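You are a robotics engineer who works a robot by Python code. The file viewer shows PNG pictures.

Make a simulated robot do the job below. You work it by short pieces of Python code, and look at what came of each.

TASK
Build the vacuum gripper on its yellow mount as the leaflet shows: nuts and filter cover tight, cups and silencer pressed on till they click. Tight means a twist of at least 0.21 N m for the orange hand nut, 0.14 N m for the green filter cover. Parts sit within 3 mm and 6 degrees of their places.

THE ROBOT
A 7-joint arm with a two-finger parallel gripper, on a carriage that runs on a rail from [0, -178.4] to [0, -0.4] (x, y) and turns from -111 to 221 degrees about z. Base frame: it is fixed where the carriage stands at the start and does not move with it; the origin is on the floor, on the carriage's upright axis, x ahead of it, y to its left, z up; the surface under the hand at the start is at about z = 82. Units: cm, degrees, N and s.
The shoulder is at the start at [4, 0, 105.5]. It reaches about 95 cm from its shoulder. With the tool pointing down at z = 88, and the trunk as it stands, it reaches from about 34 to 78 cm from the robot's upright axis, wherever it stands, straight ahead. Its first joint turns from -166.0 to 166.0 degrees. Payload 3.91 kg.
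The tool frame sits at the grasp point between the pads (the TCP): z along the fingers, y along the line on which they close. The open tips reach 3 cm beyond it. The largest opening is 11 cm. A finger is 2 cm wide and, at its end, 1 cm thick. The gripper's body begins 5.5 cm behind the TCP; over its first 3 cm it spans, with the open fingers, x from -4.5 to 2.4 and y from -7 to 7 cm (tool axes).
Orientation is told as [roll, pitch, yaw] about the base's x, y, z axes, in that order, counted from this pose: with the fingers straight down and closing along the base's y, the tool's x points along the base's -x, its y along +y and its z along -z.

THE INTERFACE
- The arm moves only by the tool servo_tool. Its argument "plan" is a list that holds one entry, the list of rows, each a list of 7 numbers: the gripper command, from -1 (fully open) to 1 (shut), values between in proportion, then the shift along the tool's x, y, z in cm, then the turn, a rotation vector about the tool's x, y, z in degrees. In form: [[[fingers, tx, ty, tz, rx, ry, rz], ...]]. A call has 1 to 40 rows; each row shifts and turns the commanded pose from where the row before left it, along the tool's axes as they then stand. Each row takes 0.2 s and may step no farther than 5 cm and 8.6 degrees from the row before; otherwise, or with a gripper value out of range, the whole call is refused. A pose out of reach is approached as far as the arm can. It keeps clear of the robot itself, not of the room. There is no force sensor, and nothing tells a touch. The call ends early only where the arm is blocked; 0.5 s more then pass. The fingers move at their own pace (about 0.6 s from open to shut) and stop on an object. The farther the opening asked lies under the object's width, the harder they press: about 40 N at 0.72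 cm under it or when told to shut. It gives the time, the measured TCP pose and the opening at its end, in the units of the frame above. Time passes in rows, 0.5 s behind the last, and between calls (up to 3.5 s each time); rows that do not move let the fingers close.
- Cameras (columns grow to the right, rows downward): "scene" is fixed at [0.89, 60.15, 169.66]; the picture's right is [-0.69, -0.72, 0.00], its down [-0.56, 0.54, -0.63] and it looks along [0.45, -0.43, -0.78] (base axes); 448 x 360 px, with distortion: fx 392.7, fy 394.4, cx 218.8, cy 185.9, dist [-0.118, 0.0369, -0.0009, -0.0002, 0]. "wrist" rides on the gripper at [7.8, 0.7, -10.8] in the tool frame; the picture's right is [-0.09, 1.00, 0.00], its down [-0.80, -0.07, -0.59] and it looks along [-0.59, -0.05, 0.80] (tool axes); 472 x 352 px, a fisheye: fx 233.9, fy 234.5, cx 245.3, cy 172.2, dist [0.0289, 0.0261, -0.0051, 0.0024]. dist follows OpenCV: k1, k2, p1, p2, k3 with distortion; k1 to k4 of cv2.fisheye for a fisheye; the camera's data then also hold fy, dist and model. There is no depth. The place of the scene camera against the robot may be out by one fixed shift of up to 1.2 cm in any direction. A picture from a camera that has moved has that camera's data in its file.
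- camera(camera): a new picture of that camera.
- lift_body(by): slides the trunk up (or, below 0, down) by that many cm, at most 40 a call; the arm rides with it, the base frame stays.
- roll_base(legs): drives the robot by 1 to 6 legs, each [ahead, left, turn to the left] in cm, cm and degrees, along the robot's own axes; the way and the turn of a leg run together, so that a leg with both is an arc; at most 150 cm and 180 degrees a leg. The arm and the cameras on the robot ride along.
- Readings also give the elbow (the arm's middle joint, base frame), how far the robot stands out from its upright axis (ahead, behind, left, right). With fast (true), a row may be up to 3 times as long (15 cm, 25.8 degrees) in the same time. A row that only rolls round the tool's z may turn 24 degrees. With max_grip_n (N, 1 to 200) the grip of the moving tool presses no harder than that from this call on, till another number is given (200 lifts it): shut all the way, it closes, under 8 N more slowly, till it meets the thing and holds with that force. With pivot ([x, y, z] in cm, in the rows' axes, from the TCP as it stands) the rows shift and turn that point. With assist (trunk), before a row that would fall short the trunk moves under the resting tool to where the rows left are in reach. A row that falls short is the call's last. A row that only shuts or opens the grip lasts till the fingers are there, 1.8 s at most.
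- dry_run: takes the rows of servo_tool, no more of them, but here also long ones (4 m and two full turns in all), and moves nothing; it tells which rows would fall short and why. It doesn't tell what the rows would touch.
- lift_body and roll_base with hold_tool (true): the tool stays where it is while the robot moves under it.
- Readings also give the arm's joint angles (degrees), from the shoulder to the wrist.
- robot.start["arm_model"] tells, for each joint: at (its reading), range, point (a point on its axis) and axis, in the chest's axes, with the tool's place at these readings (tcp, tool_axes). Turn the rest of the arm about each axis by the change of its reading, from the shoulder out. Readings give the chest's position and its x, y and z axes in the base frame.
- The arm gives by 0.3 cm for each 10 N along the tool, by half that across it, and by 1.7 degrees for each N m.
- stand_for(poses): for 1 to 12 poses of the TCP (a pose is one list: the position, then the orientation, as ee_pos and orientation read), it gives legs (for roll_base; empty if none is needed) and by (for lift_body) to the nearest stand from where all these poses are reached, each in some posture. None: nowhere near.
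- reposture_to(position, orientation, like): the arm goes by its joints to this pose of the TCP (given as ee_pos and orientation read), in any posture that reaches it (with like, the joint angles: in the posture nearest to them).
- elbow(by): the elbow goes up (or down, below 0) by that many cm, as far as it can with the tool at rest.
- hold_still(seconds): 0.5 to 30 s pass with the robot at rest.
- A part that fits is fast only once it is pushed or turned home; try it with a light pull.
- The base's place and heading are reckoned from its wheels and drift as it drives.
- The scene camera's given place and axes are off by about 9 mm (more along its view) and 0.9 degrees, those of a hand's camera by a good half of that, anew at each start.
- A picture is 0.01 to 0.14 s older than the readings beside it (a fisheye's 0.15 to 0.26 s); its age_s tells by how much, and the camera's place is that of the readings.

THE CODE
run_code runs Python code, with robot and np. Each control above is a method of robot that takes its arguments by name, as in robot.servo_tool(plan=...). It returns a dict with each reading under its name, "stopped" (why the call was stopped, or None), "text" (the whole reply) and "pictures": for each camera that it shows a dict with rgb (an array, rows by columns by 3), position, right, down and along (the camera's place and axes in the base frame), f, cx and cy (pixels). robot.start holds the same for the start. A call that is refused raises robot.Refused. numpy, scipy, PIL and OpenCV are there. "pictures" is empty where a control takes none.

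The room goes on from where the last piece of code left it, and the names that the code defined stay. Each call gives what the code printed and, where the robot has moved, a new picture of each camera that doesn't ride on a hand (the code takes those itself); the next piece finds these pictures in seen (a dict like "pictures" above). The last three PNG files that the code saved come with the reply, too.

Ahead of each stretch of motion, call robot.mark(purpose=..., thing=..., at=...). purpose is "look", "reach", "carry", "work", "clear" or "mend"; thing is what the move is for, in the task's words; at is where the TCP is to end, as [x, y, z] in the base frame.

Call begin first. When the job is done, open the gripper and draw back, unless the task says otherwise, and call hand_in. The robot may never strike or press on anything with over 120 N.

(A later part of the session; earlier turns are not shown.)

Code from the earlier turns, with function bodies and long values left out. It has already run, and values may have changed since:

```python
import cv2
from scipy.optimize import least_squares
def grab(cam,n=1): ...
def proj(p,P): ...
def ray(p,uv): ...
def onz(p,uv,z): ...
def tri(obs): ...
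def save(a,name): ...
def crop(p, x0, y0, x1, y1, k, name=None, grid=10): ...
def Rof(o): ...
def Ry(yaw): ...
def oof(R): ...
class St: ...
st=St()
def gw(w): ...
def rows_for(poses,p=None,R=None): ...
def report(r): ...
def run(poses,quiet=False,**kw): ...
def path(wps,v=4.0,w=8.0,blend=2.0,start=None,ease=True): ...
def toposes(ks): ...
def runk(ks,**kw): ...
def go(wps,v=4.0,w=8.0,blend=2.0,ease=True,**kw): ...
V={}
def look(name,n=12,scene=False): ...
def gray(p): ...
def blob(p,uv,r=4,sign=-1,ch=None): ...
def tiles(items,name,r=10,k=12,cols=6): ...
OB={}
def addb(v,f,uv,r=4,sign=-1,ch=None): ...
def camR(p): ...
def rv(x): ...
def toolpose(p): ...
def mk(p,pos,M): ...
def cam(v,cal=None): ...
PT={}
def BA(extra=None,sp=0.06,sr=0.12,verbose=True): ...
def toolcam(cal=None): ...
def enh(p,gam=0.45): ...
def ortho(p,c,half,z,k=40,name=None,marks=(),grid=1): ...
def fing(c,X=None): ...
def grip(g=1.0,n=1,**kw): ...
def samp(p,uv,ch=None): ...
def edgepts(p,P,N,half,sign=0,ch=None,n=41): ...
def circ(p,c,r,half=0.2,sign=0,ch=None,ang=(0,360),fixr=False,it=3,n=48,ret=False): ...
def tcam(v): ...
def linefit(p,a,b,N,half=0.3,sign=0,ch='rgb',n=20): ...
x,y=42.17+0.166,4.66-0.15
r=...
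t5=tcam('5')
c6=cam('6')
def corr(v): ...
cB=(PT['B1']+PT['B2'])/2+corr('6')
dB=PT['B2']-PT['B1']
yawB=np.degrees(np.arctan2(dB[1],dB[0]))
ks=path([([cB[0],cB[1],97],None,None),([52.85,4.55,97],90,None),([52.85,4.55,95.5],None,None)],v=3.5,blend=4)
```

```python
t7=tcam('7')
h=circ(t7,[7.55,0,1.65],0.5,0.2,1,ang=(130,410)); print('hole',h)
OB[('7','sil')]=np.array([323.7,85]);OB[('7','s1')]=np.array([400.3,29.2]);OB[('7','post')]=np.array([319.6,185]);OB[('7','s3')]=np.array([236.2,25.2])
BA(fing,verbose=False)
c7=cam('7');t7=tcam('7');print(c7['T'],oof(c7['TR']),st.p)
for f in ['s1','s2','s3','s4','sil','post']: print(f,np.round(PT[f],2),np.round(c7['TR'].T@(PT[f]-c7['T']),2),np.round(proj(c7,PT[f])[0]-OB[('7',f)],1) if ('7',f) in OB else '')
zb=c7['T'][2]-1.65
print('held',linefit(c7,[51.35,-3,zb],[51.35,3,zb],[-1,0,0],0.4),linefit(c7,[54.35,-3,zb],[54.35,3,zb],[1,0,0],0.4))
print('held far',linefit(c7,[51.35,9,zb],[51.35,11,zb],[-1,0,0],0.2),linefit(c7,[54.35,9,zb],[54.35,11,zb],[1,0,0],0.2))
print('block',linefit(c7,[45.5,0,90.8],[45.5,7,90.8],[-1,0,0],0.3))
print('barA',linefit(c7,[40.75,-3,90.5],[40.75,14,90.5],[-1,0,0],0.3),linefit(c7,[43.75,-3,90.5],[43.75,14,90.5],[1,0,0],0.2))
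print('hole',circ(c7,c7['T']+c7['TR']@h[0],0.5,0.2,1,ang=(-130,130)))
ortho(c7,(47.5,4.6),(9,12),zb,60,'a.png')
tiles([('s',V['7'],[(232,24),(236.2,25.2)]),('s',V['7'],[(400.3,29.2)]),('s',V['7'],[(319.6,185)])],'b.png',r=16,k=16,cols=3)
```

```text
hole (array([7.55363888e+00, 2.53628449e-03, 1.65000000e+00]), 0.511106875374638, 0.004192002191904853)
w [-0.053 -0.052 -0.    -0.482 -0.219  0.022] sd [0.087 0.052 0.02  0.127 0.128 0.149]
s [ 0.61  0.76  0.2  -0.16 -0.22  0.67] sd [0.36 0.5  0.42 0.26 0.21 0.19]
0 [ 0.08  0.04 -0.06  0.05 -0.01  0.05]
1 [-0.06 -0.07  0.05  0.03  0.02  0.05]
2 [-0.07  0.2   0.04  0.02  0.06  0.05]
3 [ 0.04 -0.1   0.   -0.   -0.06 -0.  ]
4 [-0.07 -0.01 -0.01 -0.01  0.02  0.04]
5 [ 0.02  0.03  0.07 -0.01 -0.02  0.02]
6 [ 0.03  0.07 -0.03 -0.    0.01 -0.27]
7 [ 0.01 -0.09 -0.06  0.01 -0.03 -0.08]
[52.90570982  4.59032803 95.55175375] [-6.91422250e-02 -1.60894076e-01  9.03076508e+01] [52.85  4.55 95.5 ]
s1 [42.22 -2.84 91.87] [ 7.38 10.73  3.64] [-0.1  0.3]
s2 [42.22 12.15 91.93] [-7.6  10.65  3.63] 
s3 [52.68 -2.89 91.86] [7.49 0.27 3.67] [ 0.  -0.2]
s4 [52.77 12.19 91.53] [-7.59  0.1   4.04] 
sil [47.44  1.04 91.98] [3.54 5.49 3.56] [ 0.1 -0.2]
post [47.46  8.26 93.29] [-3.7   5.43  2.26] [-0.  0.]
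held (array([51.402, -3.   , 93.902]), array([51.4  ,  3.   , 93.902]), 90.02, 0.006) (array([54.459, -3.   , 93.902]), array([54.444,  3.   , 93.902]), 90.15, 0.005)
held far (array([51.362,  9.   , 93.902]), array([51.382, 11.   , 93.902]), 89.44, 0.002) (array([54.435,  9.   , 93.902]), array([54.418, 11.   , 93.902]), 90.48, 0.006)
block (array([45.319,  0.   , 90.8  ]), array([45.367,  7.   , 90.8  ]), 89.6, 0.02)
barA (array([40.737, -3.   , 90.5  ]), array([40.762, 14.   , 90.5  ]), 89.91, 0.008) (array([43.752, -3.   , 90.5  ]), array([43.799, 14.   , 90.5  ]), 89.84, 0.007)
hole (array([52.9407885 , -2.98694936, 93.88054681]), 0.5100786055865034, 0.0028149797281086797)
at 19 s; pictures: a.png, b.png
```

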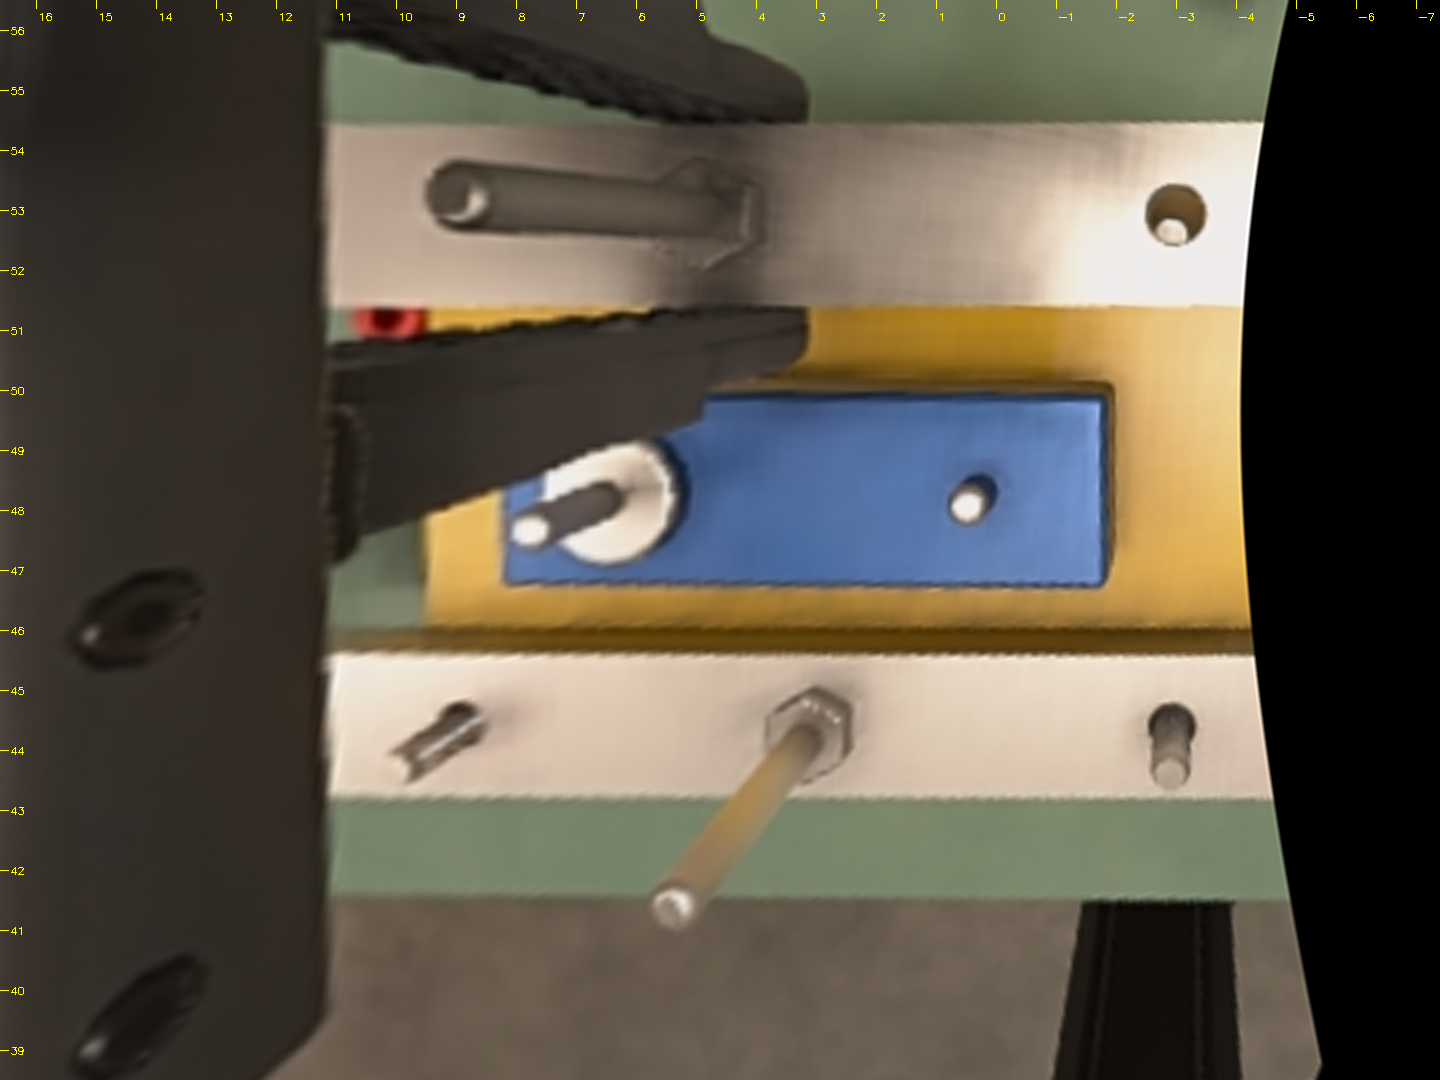

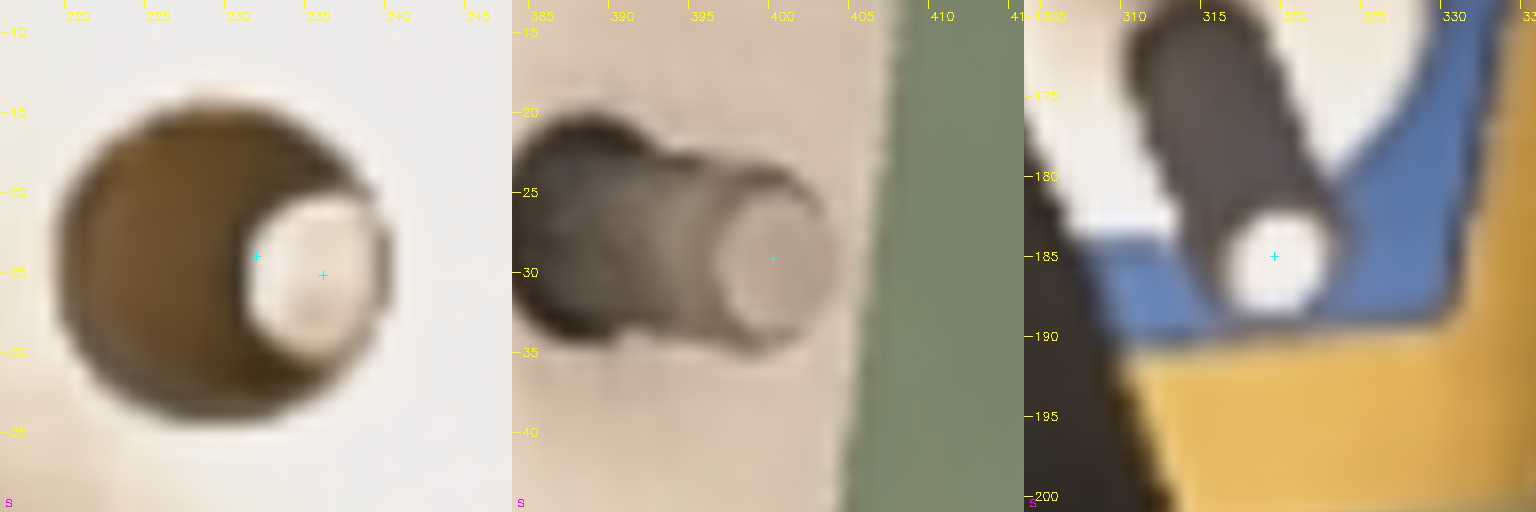

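```python
x,y=52.85-0.24,4.55+0.11
r=go([([x,y,95.2],89.8,None),([x,y,93.9],None,None)],v=0.8,blend=0.2)
if r['ee_pos'][2]-93.9<0.3:
    r=go([([x,y,92.12],None,None)],v=1.0)
p=look('8',8,True)
t8=tcam('8');print('hole',circ(t8,[7.55,0,1.65],0.5,0.12,1))
crop(V['8'],100,0,472,260,3.5,'a.png',20)
```

```text
t 20.4 pos [52.76, 4.54, 94.05] ori [0.1, 0.0, 89.7] w 2.97 err [ 0.15 -0.12  0.15] [ 0.   0.1 -0.1] j [7.6, 28.4, 16.3, 107.8, -10.6, 45.4, -75.6] chz 105.51 
t 21.5 pos [52.61, 4.55, 92.14] ori [0.1, 0.0, 89.7] w 2.97 err [ 0.   -0.11  0.02] [ 0.   0.1 -0.1] j [7.2, 30.2, 15.8, 108.4, -11.4, 42.9, -74.9] chz 105.51 
hole (array([ 7.57578247e+00, -6.94930039e-03,  1.65000000e+00]), 0.5296455052357522, 0.009427137843994071)
at 22 s; pictures: scene, a.png
```

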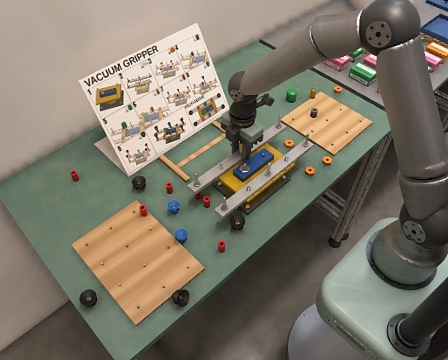

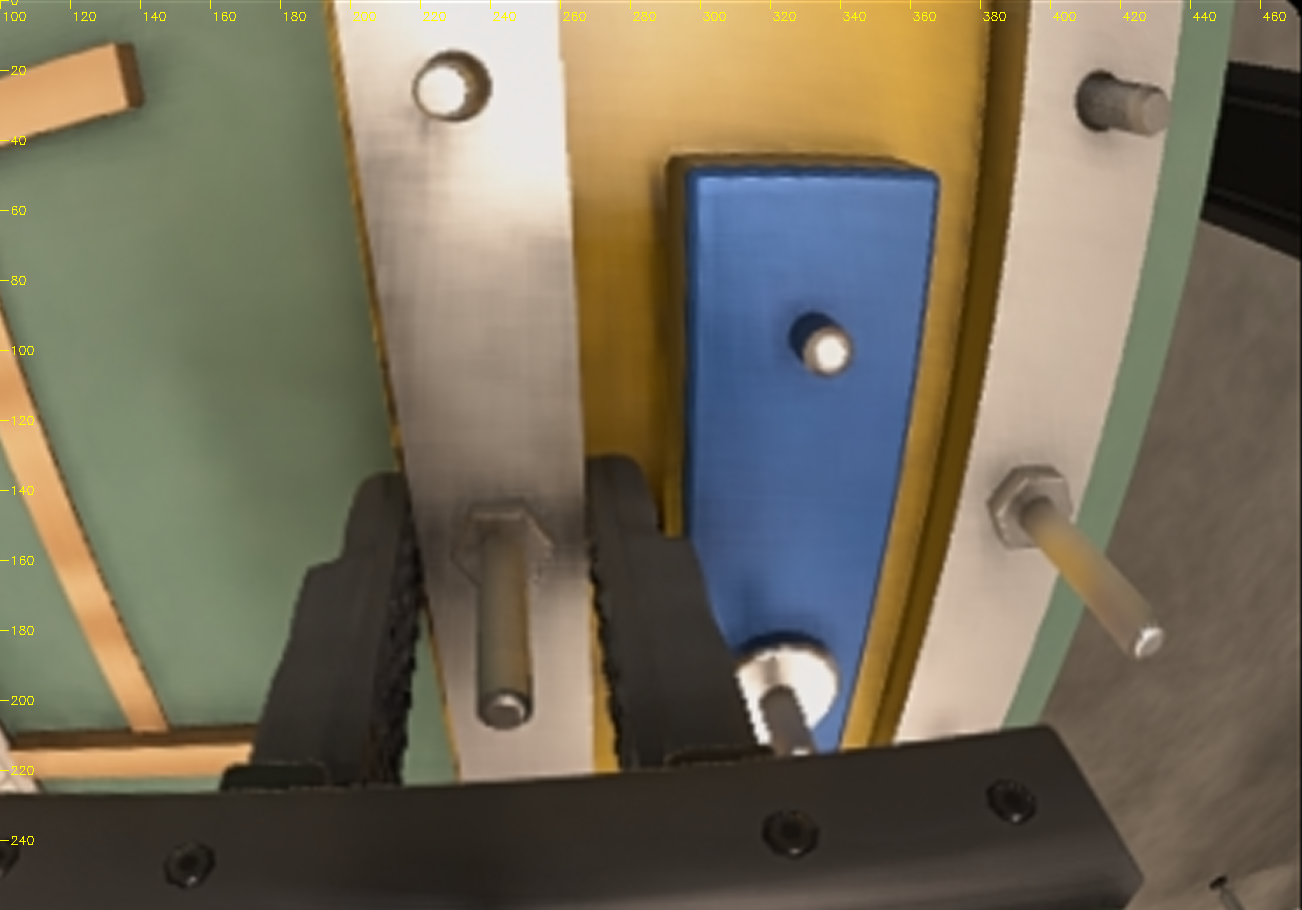

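```python
OB[('8','sil')]=np.array([336.3,100.2]);OB[('8','s1')]=np.array([429.3,31.2]);OB[('8','s3')]=blob(V['8'],(226,25.5),9,1)
OB[('8','Am2')]=np.array([427.8,182.3]);OB[('7','Am2')]=np.array([402.5,152.5])
del OB[('8','s3')]
BA(fing,verbose=False);print(PT['Am2'])
def hexfit(p,c,z,r=1.5,a0=None,ch=(1,-0.6,-0.4),skip=(),half=0.25):
    c=np.array([c[0],c[1],z],float)
    def pts(c,a,r):
        P=[];N=[]
        for k in range(6):
            if k in skip: continue
            t=np.radians(a+60*k); n=np.array([np.cos(t),np.sin(t),0]); u=np.array([-n[1],n[0],0])
            for q in np.linspace(-0.36,0.36,7): P.append(c+r*n+q*r*u);N.append(n)
        return np.array(P),np.array(N)
    if a0 is None:
        sc=[]
        for a in range(0,60,2):
            P,N=pts(c,a,r); t=np.radians(a+30+60*np.arange(6)); Vx=c+1.06*r*np.stack([np.cos(t),np.sin(t),0*t],-1); Fx=c+1.06*r*np.stack([np.cos(t-np.pi/6),np.sin(t-np.pi/6),0*t],-1)
            sc.append(samp(p,proj(p,Vx),ch).mean()-samp(p,proj(p,Fx),ch).mean())
        a0=2*int(np.argmax(sc))
    a=a0
    for i in range(3):
        P,N=pts(c,a,r); off,S=edgepts(p,P,N,half,-1,ch); Q=(P+off[:,None]*N)[S>0]; th=np.arctan2(N[:,1],N[:,0])[S>0]
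        o=least_squares(lambda x:(Q[:,0]-x[0])*np.cos(th+np.radians(x[2]))+(Q[:,1]-x[1])*np.sin(th+np.radians(x[2]))-x[3],[c[0],c[1],0,r],loss='cauchy',f_scale=0.03)
        c[:2]=o.x[:2]; a+=o.x[2]; r=o.x[3]
    return np.round(c,2),round(float(a%60),1),round(float(r),3),round(float(np.median(np.abs(o.fun))),3)
for f,vs in [('n1','02'),('n2','0'),('n3','012')]:
    print(f,PT[f])
    for v in vs: print('  ',v,hexfit(cam(v),PT[f],83.75))
OB[('0','n4')]=blob(V['0'],(72,160.6),3);OB[('S0','n4')]=blob(V['S0'],(337.9,88),2.5)
print('n4',tri([(cam(v),OB[(v,'n4')]) for v in ('0','S0')]))
T=[]
for v in '0126':
    c=cam(v); S=cam('S'+v); u=proj(S,c['T']+c['TR']@[0,0,-7])[0]; k=8
    o=crop(S,u[0]-45,u[1]-40,u[0]+45,u[1]+40,k,None,0)
    def L(a,b,col):
        q=(proj(S,[c['T']+c['TR']@np.array(a,float),c['T']+c['TR']@np.array(b,float)])-(u-[45,40]))*k
        cv2.line(o,tuple(int(x) for x in q[0]),tuple(int(x) for x in q[1]),col,1,cv2.LINE_AA)
    for z in (-5.5,-8.5):
        C=[(-4.5,-7,z),(2.4,-7,z),(2.4,7,z),(-4.5,7,z)]
        for i in range(4): L(C[i],C[(i+1)%4],(0,255,255) if z>-6 else (255,255,0))
    L((7.8,.7,-10.8),(7.8,.7,-9.3),(255,0,0)); L((0,0,3),(0,0,0),(255,0,255))
    T.append(o)
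save(np.vstack([np.hstack(T[:2]),np.hstack(T[2:])]),'a.png')
ortho(cam('0'),(44,-14),(9,7),83.75,60,'b.png',[PT['n1'],PT['n2'],PT['n3']])
```

```text
w [-0.068 -0.045 -0.    -0.469 -0.203  0.056] sd [0.087 0.051 0.02  0.126 0.128 0.145]
s [ 0.65  0.78  0.18 -0.17 -0.22  0.65] sd [0.35 0.5  0.42 0.26 0.21 0.19]
0 [ 0.08  0.04 -0.06  0.05 -0.01  0.06]
1 [-0.05 -0.08  0.05  0.03  0.02  0.06]
2 [-0.07  0.18  0.03  0.02  0.06  0.06]
3 [ 0.04 -0.12  0.   -0.   -0.06  0.  ]
4 [-0.05 -0.03 -0.   -0.01  0.02  0.05]
5 [ 0.03  0.01  0.07 -0.01 -0.02  0.03]
6 [ 0.04  0.05 -0.03 -0.    0.01 -0.26]
7 [ 0.03 -0.11 -0.06 -0.   -0.03 -0.08]
8 [-0.05  0.06  0.    0.01 -0.   -0.05]
[42.36057497  4.62100946 94.95464494]
n1 [ 38.37424973 -10.45221596  83.82349766]
   0 (array([ 38.35, -10.42,  83.75]), 26.8, 1.426, 0.022)
   2 (array([ 38.36, -10.44,  83.75]), 26.1, 1.395, 0.016)
n2 [ 37.35470528 -17.59585489  83.7637202 ]
   0 (array([ 37.35, -17.55,  83.75]), 23.2, 1.452, 0.027)
n3 [ 49.91948703 -14.65659125  83.83981772]
   0 (array([ 49.84, -14.62,  83.75]), 5.4, 1.448, 0.039)
   1 (array([ 49.94, -14.67,  83.75]), 9.6, 1.41, 0.014)
   2 (array([ 49.93, -14.67,  83.75]), 8.8, 1.425, 0.005)
n4 (array([ 54.16041862, -46.20568984,  86.19420481]), [array([-0., -0.]), array([-0., -0.])])
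at 22 s; pictures: a.png, b.png
```

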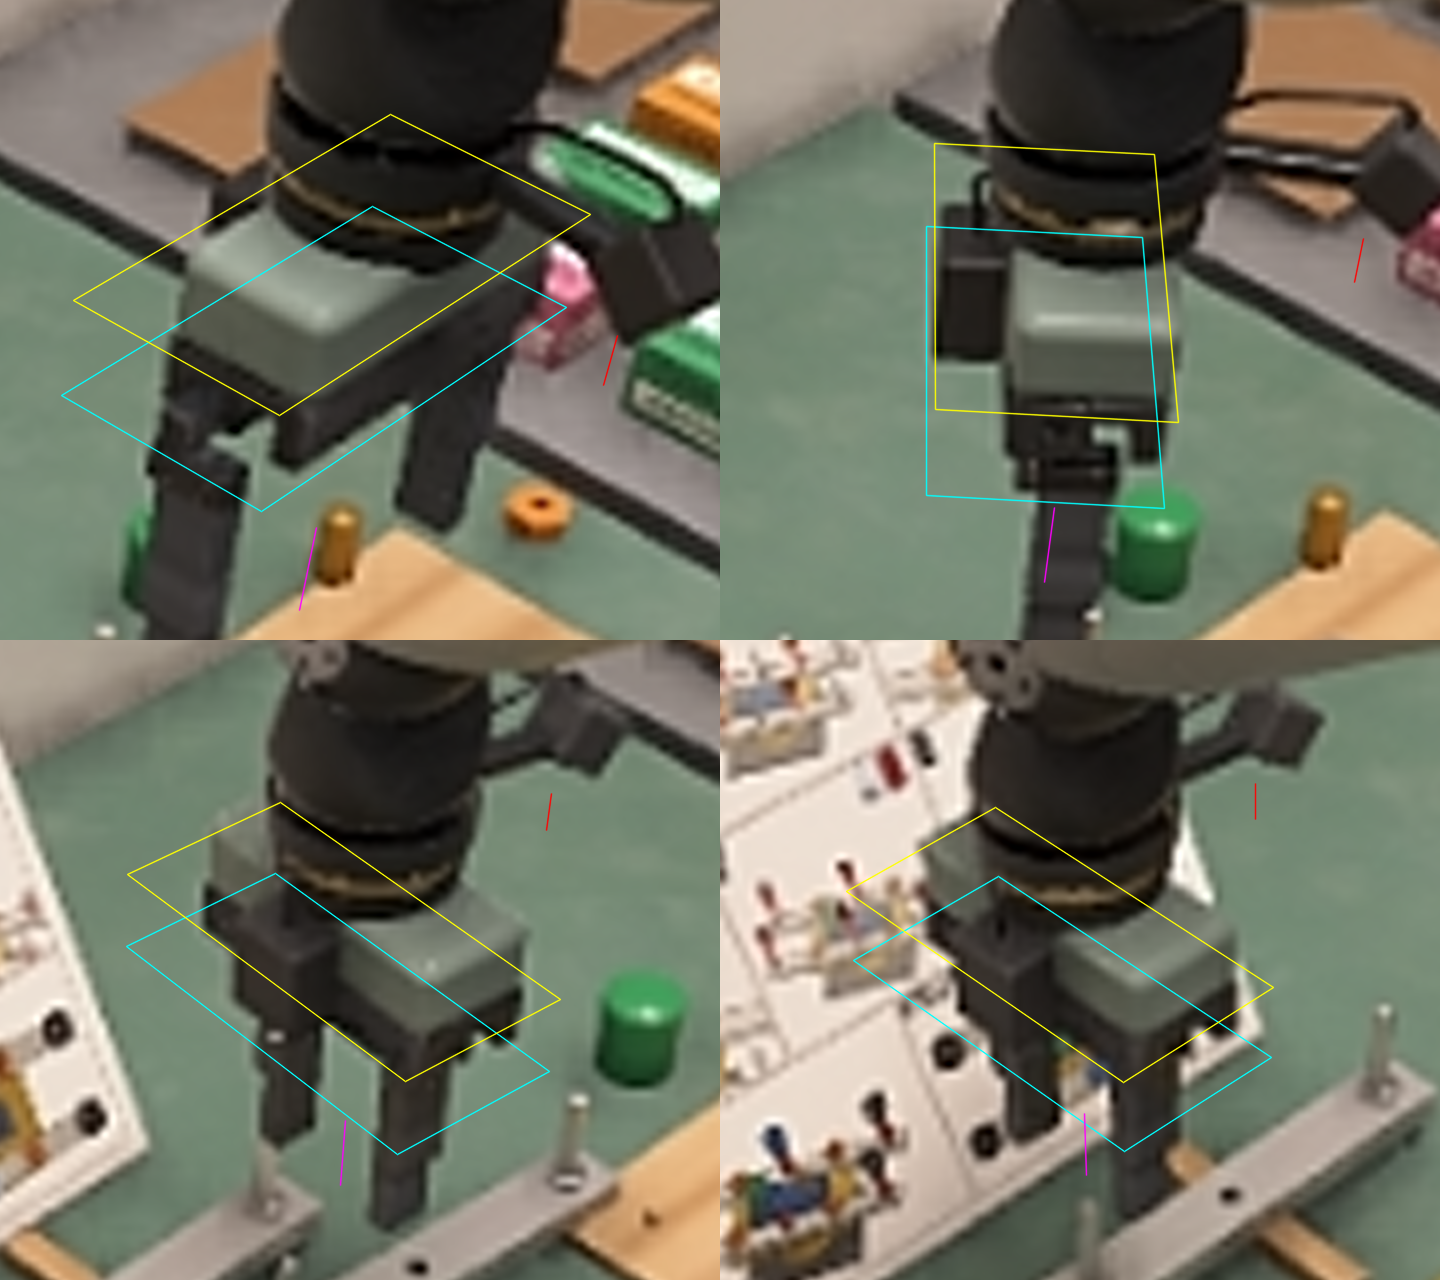

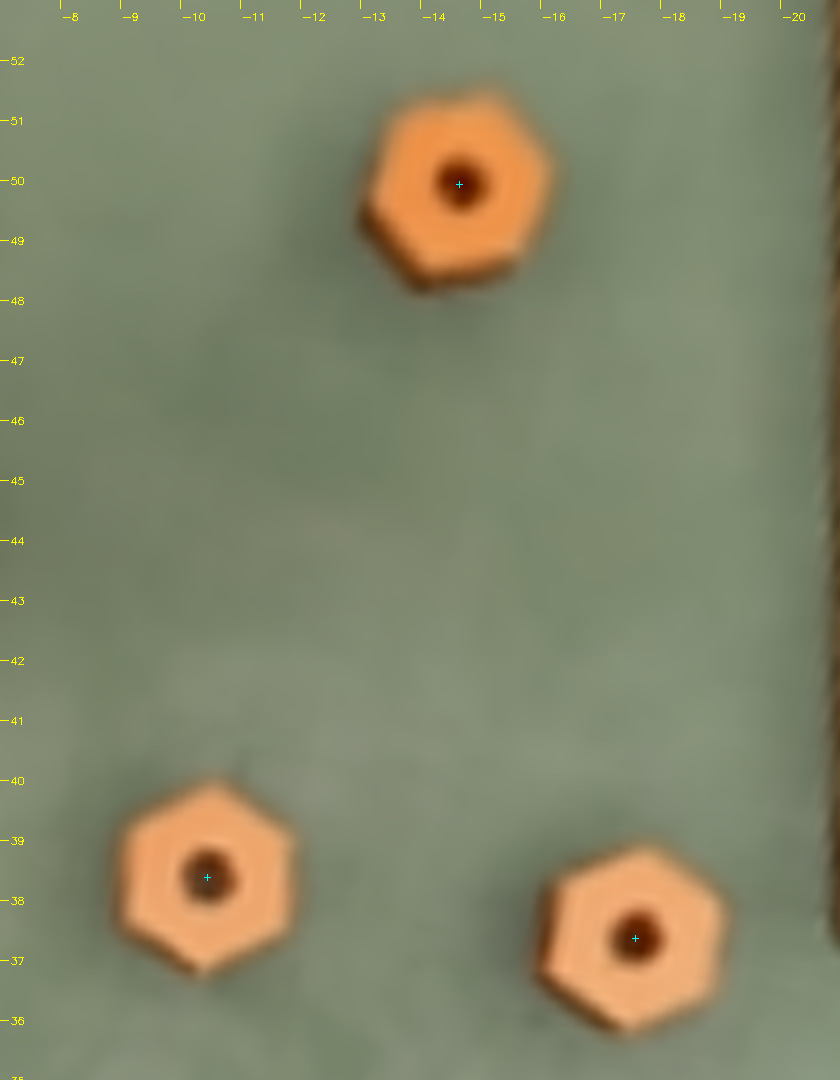

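```python
def zbelow(p,uv,xy):
    d=ray(p,uv)[0]; o=p['position']; t=((np.array(xy)-o[:2])@d[:2])/(d[:2]@d[:2]); Q=o+t*d; return np.round(Q,2)
# table level by matching its texture between views
from scipy.ndimage import gaussian_filter as gf
def planez(a,b,c,half,zs):
    out=[]
    for z in zs:
        A=ortho(cam(a),c,half,z,8,grid=0).astype(float).mean(2);B=ortho(cam(b),c,half,z,8,grid=0).astype(float).mean(2)
        A=gf(A,1.5)-gf(A,8);B=gf(B,1.5)-gf(B,8); A=A[8:-8,8:-8];B=B[8:-8,8:-8]
        out.append(np.corrcoef(A.ravel(),B.ravel())[0,1])
    return round(zs[int(np.argmax(out))],2),round(max(out),2)
zs=np.arange(81,83.6,0.05)
print(planez('0','2',(44,-12),(3.5,4),zs),planez('1','2',(44,-12),(3.5,4),zs),planez('1','3',(55,-11),(2.5,4),zs),planez('2','3',(55,-11),(2.5,4),zs),planez('2','6',(60,-5),(3,3),zs))
def hexpts(c,a,r,z): 
    t=np.radians(a+30+60*np.arange(6)); return np.stack([c[0]+r/np.cos(np.pi/6)*np.cos(t),c[1]+r/np.cos(np.pi/6)*np.sin(t),0*t+z],-1)
it=[]
for v,f,a in [('3','n3',9),('2','n1',26.3),('S0','n1',26.3)]:
    c=cam(v); it.append((v,enh(c,0.6),proj(c,np.vstack([PT[f][None],hexpts(PT[f],a,1.4,83.8),hexpts(PT[f],a,1.4,82.8)]))))
tiles(it,'a.png',r=34,k=8,cols=3)
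crop(V['S0'],300,150,335,180,30,'b.png',5)
crop(V['6'],0,40,110,170,10,'c.png')
```

```text
(np.float64(82.6), np.float64(0.28)) (np.float64(82.2), np.float64(-0.04)) (np.float64(82.4), np.float64(0.75)) (np.float64(82.15), np.float64(0.69)) (np.float64(82.15), np.float64(0.05))
at 22 s; pictures: a.png, b.png, c.png
```

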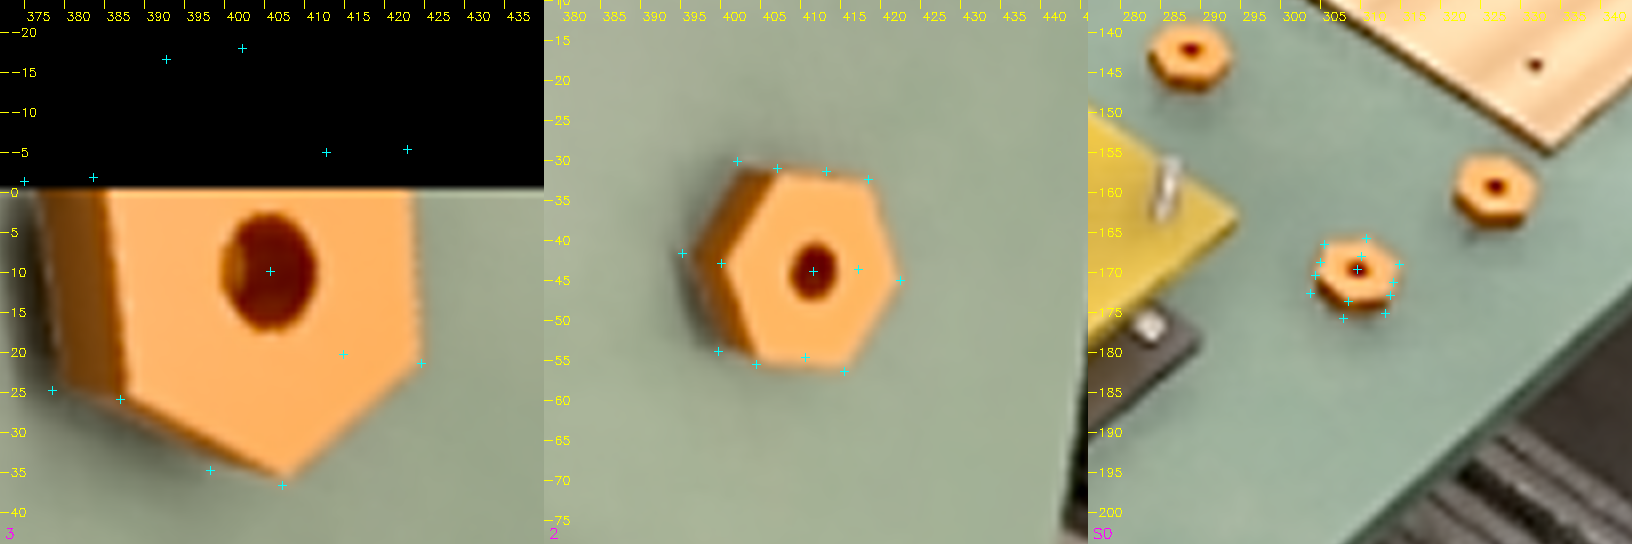

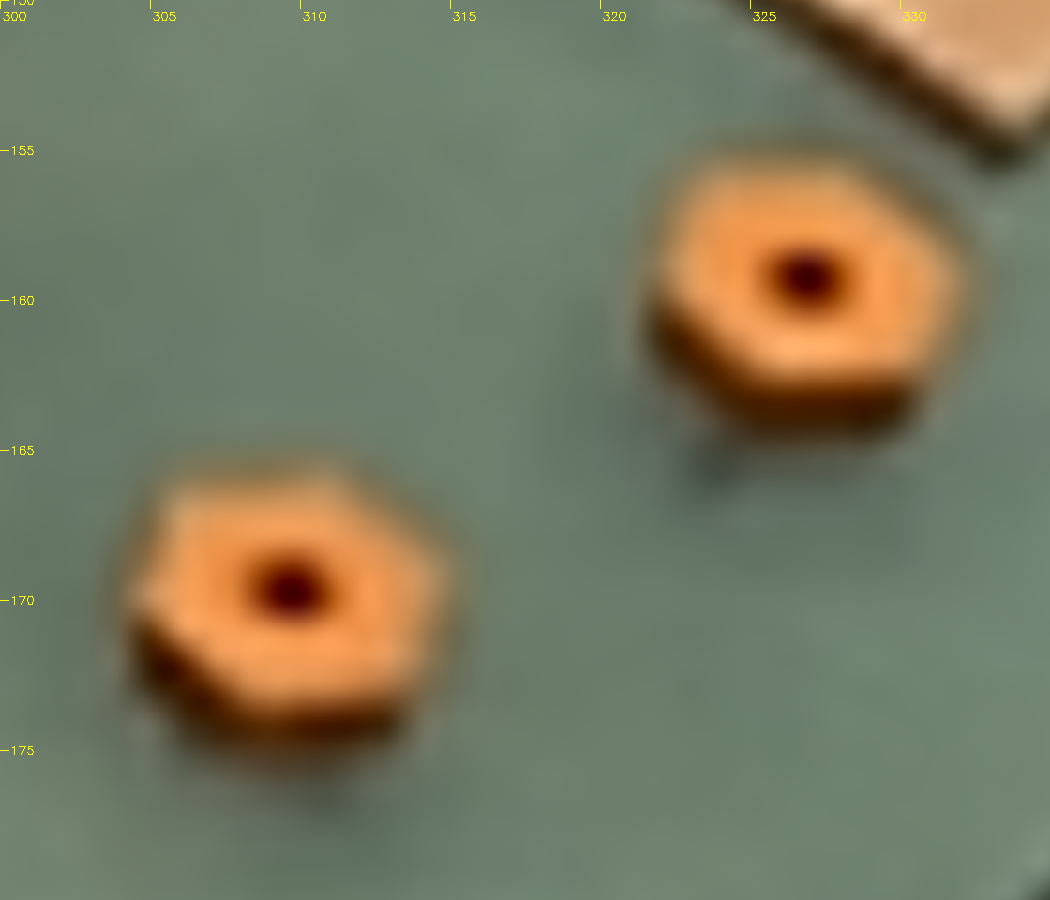

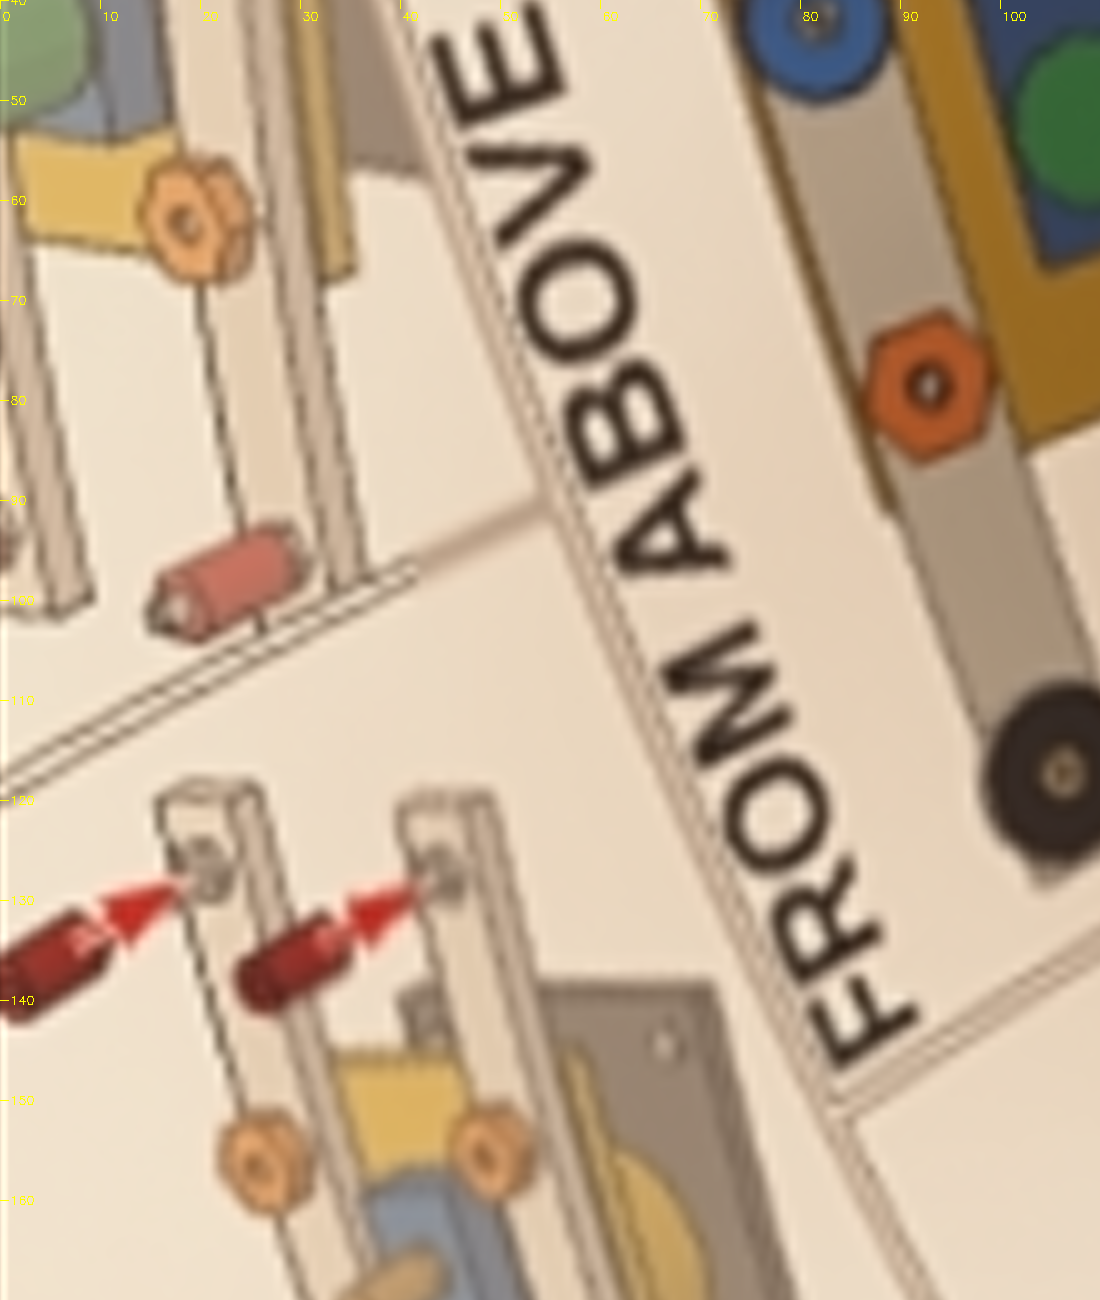

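```python
n2=np.array([37.35,-17.57,83.8])
def dry(ks):
    r=robot.dry_run(plan=[rows_for(toposes(ks))]); print(r['text']); return r
ks=path([([x,y,99.5],None,None),([n2[0],n2[1],99.5],113,gw(4.8)),([n2[0],n2[1],90.5],None,None)],v=3.8,blend=2.5,start=(st.p,st.yaw,gw(3.8))); ks.append(ks[-1])
dry(ks+[np.r_[n2[0],n2[1],85.45,113,0]])
robot.mark(purpose='clear',thing='far bar',at=[x,y,99.0])
grip(gw(3.8))
robot.mark(purpose='reach',thing='orange hand nut',at=[37.35,-17.57,85.45])
runk(ks)
p=look('9',10,True)
crop(V['9'],0,0,472,260,3.6,'a.png',20)
print(hexfit(cam('9'),n2,83.8),hexfit(cam('9'),PT['n1'],83.8),corr('9'))
```

```text
every row is in reach
t 22.1 pos [52.73, 4.65, 92.16] ori [0.0, -0.1, 89.7] w 3.74 err [ 0.12 -0.01  0.04] [ 0.1 -0.  -0.1] j [7.2, 30.1, 15.8, 108.4, -11.3, 43.0, -75.0] chz 105.52 
t 25.3 pos [37.42, -17.61, 90.54] ori [0.0, -0.2, 113.1] w 4.78 err [ 0.07 -0.04  0.04] [0.18 0.08 0.1 ] j [38.1, 19.8, 11.4, 130.0, -7.4, 30.9, -134.1] chz 105.51 
(array([ 37.39, -17.61,  83.8 ]), 22.5, 1.365, 0.014) (array([ 38.25, -10.6 ,  83.8 ]), 25.6, 1.259, 0.034) [0.09607808 0.0164673  0.11543859]
at 25 s; pictures: scene, a.png
```

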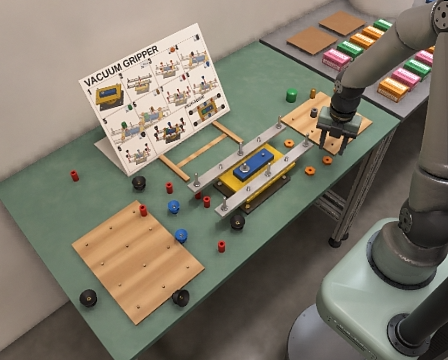

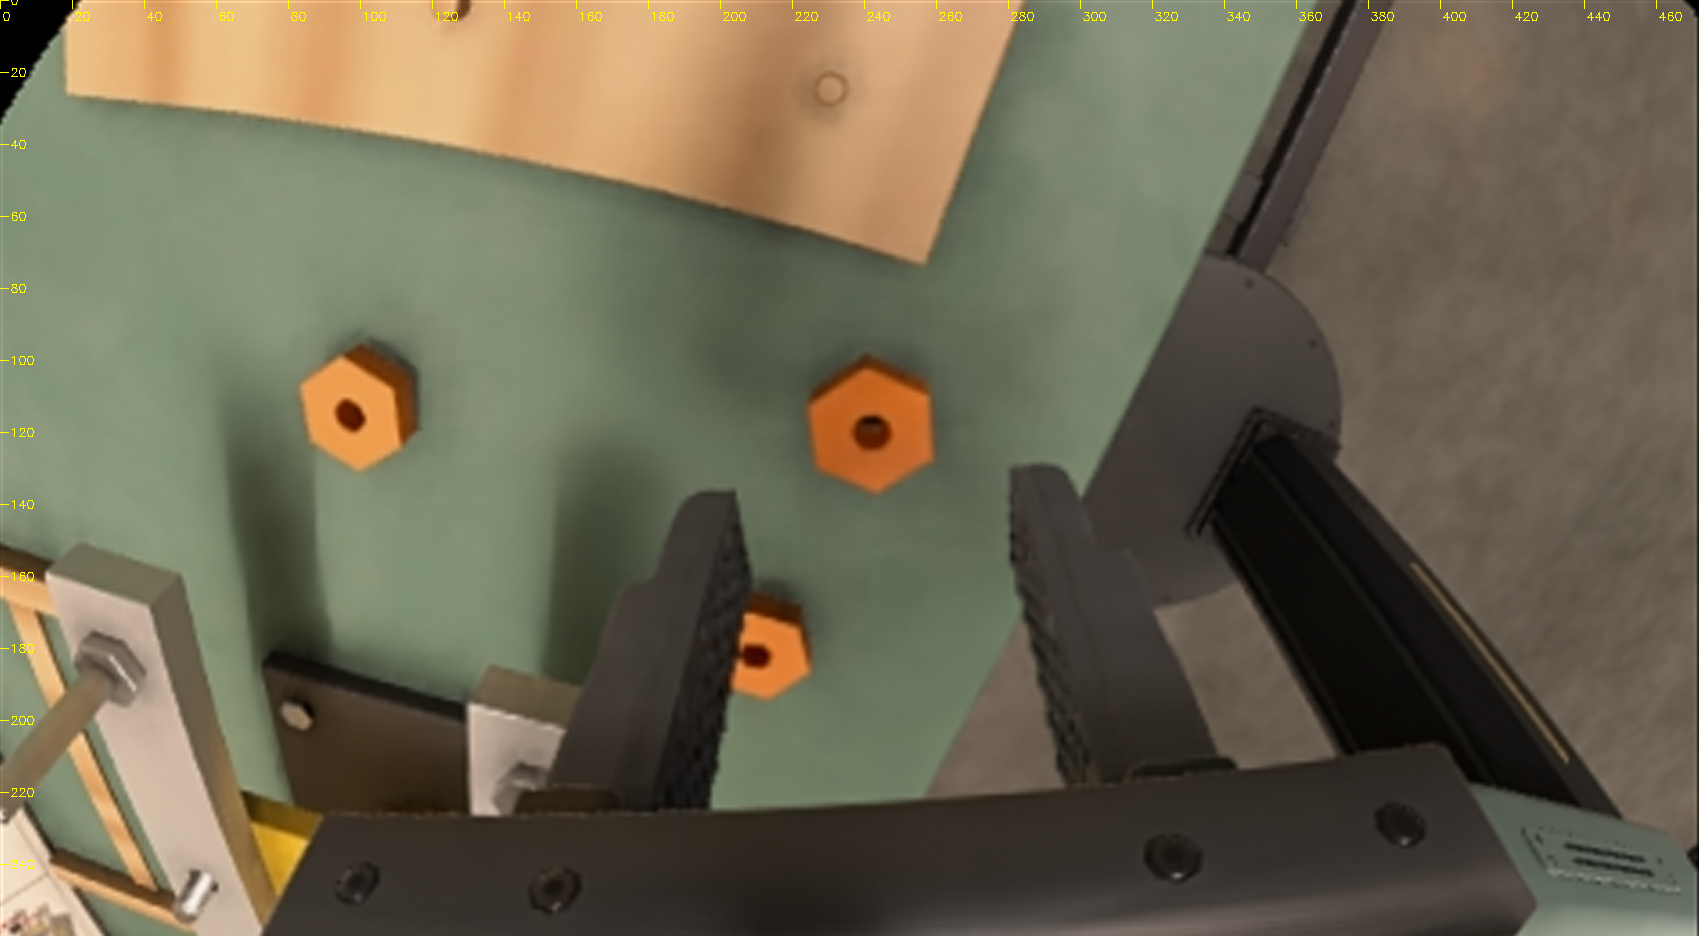

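```python
addb('9','n2',(242.3,119.8),8,-1,(1,0,0));addb('9','n3',(97.2,115.2),7,-1,(1,0,0));addb('9','n1',(210,182),5.5,-1,(1,0,0))
BA(fing,verbose=False)
for f in ['n1','n2','n3']: print(f,np.round(PT[f],2),np.round(proj(cam('9'),PT[f])[0]-OB[('9',f)],1))
c=PT['n2']+corr('9'); print(c,corr('9'))
assert np.linalg.norm(c[:2]-st.p[:2])<0.4
ks=path([([c[0],c[1],85.45],112.6,None)],v=2.5); ks.append(np.r_[ks[-1][:4],1.0]); runk(ks)
p=look('10',8)
assert 2.5<st.last['width']<2.95
robot.mark(purpose='carry',thing='orange hand nut',at=[42.27,-2.95,95.0])
ks=path([([c[0]-0.3,c[1],99.5],None,None),([42.27,-2.95,99.5],158,None),([42.27,-2.95,96.0],None,None)],v=3.8,blend=2.5); ks.append(ks[-1]); runk(ks)
p=look('11',10,True)
crop(V['10'],180,90,310,220,6,'b.png',10)
crop(V['11'],0,0,472,260,3.6,'a.png',20)
print(st.last['text'])
```

```text
w [-0.068 -0.038 -0.    -0.428 -0.252  0.015] sd [0.075 0.048 0.02  0.118 0.126 0.118]
s [ 0.61  0.76  0.12 -0.18 -0.25  0.68] sd [0.32 0.47 0.42 0.25 0.2  0.16]
0 [ 0.07  0.04 -0.08  0.08 -0.    0.06]
1 [-0.06 -0.08  0.04  0.04  0.03  0.06]
2 [-0.06  0.19  0.02  0.02  0.03  0.05]
3 [ 0.06 -0.1   0.   -0.   -0.07 -0.  ]
4 [-0.05 -0.03 -0.01 -0.02  0.02  0.05]
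5 [ 0.04  0.01  0.06 -0.01 -0.02  0.03]
6 [ 0.04  0.06 -0.03 -0.01  0.01 -0.27]
7 [ 0.03 -0.11 -0.07 -0.   -0.03 -0.08]
8 [-0.04  0.06 -0.    0.01 -0.01 -0.05]
9 [-0.03 -0.01  0.05  0.01 -0.    0.02]
n1 [ 38.46 -10.45  83.83] [0.5 0.2]
n2 [ 37.35 -17.58  83.81] [-0.1 -0. ]
n3 [ 49.93 -14.63  83.82] [-0.2 -0.1]
[ 37.47107856 -17.55019886  83.86920869] [0.1230638  0.02560028 0.06289354]
t 27.4 pos [37.44, -17.59, 85.63] ori [0.0, -0.2, 112.6] w 2.84 err [-0.03 -0.04  0.18] [ 0.18  0.08 -0.  ] j [34.4, 26.7, 7.5, 130.6, -8.3, 23.3, -132.7] chz 105.48 
t 30.2 pos [42.27, -3.02, 95.97] ori [0.0, 0.0, 158.0] w 2.84 err [ 0.   -0.07 -0.03] [0. 0. 0.] j [26.2, 14.3, 24.1, 126.7, -8.8, 40.5, -154.1] chz 105.48 
time: 30.2
ee_pos: [42.27, -3.02, 95.97]
orientation: [0.0, 0.0, 158.0]
width: 2.84
joint angles: [26.2, 14.3, 24.1, 126.7, -8.8, 40.5, -154.1]
elbow: [15.94, -4.1, 141.33]
joints allow a turn about the tool's z of: [360.0, -70.0]
trunk travel left (down, up): [-50.0, 9.0]
robot x, y, heading: [0.03, 0.13, 0.1]
stands out: [52.0, 20.9, 24.3, 199.4]
chest position: [0.0, -0.04, 105.48]
chest axes: [[1.0, 0.0, 0.0], [0.0, 1.0, 0.0], [0.0, 0.0, 1.0]]
at 30 s; pictures: scene, b.png, a.png
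```

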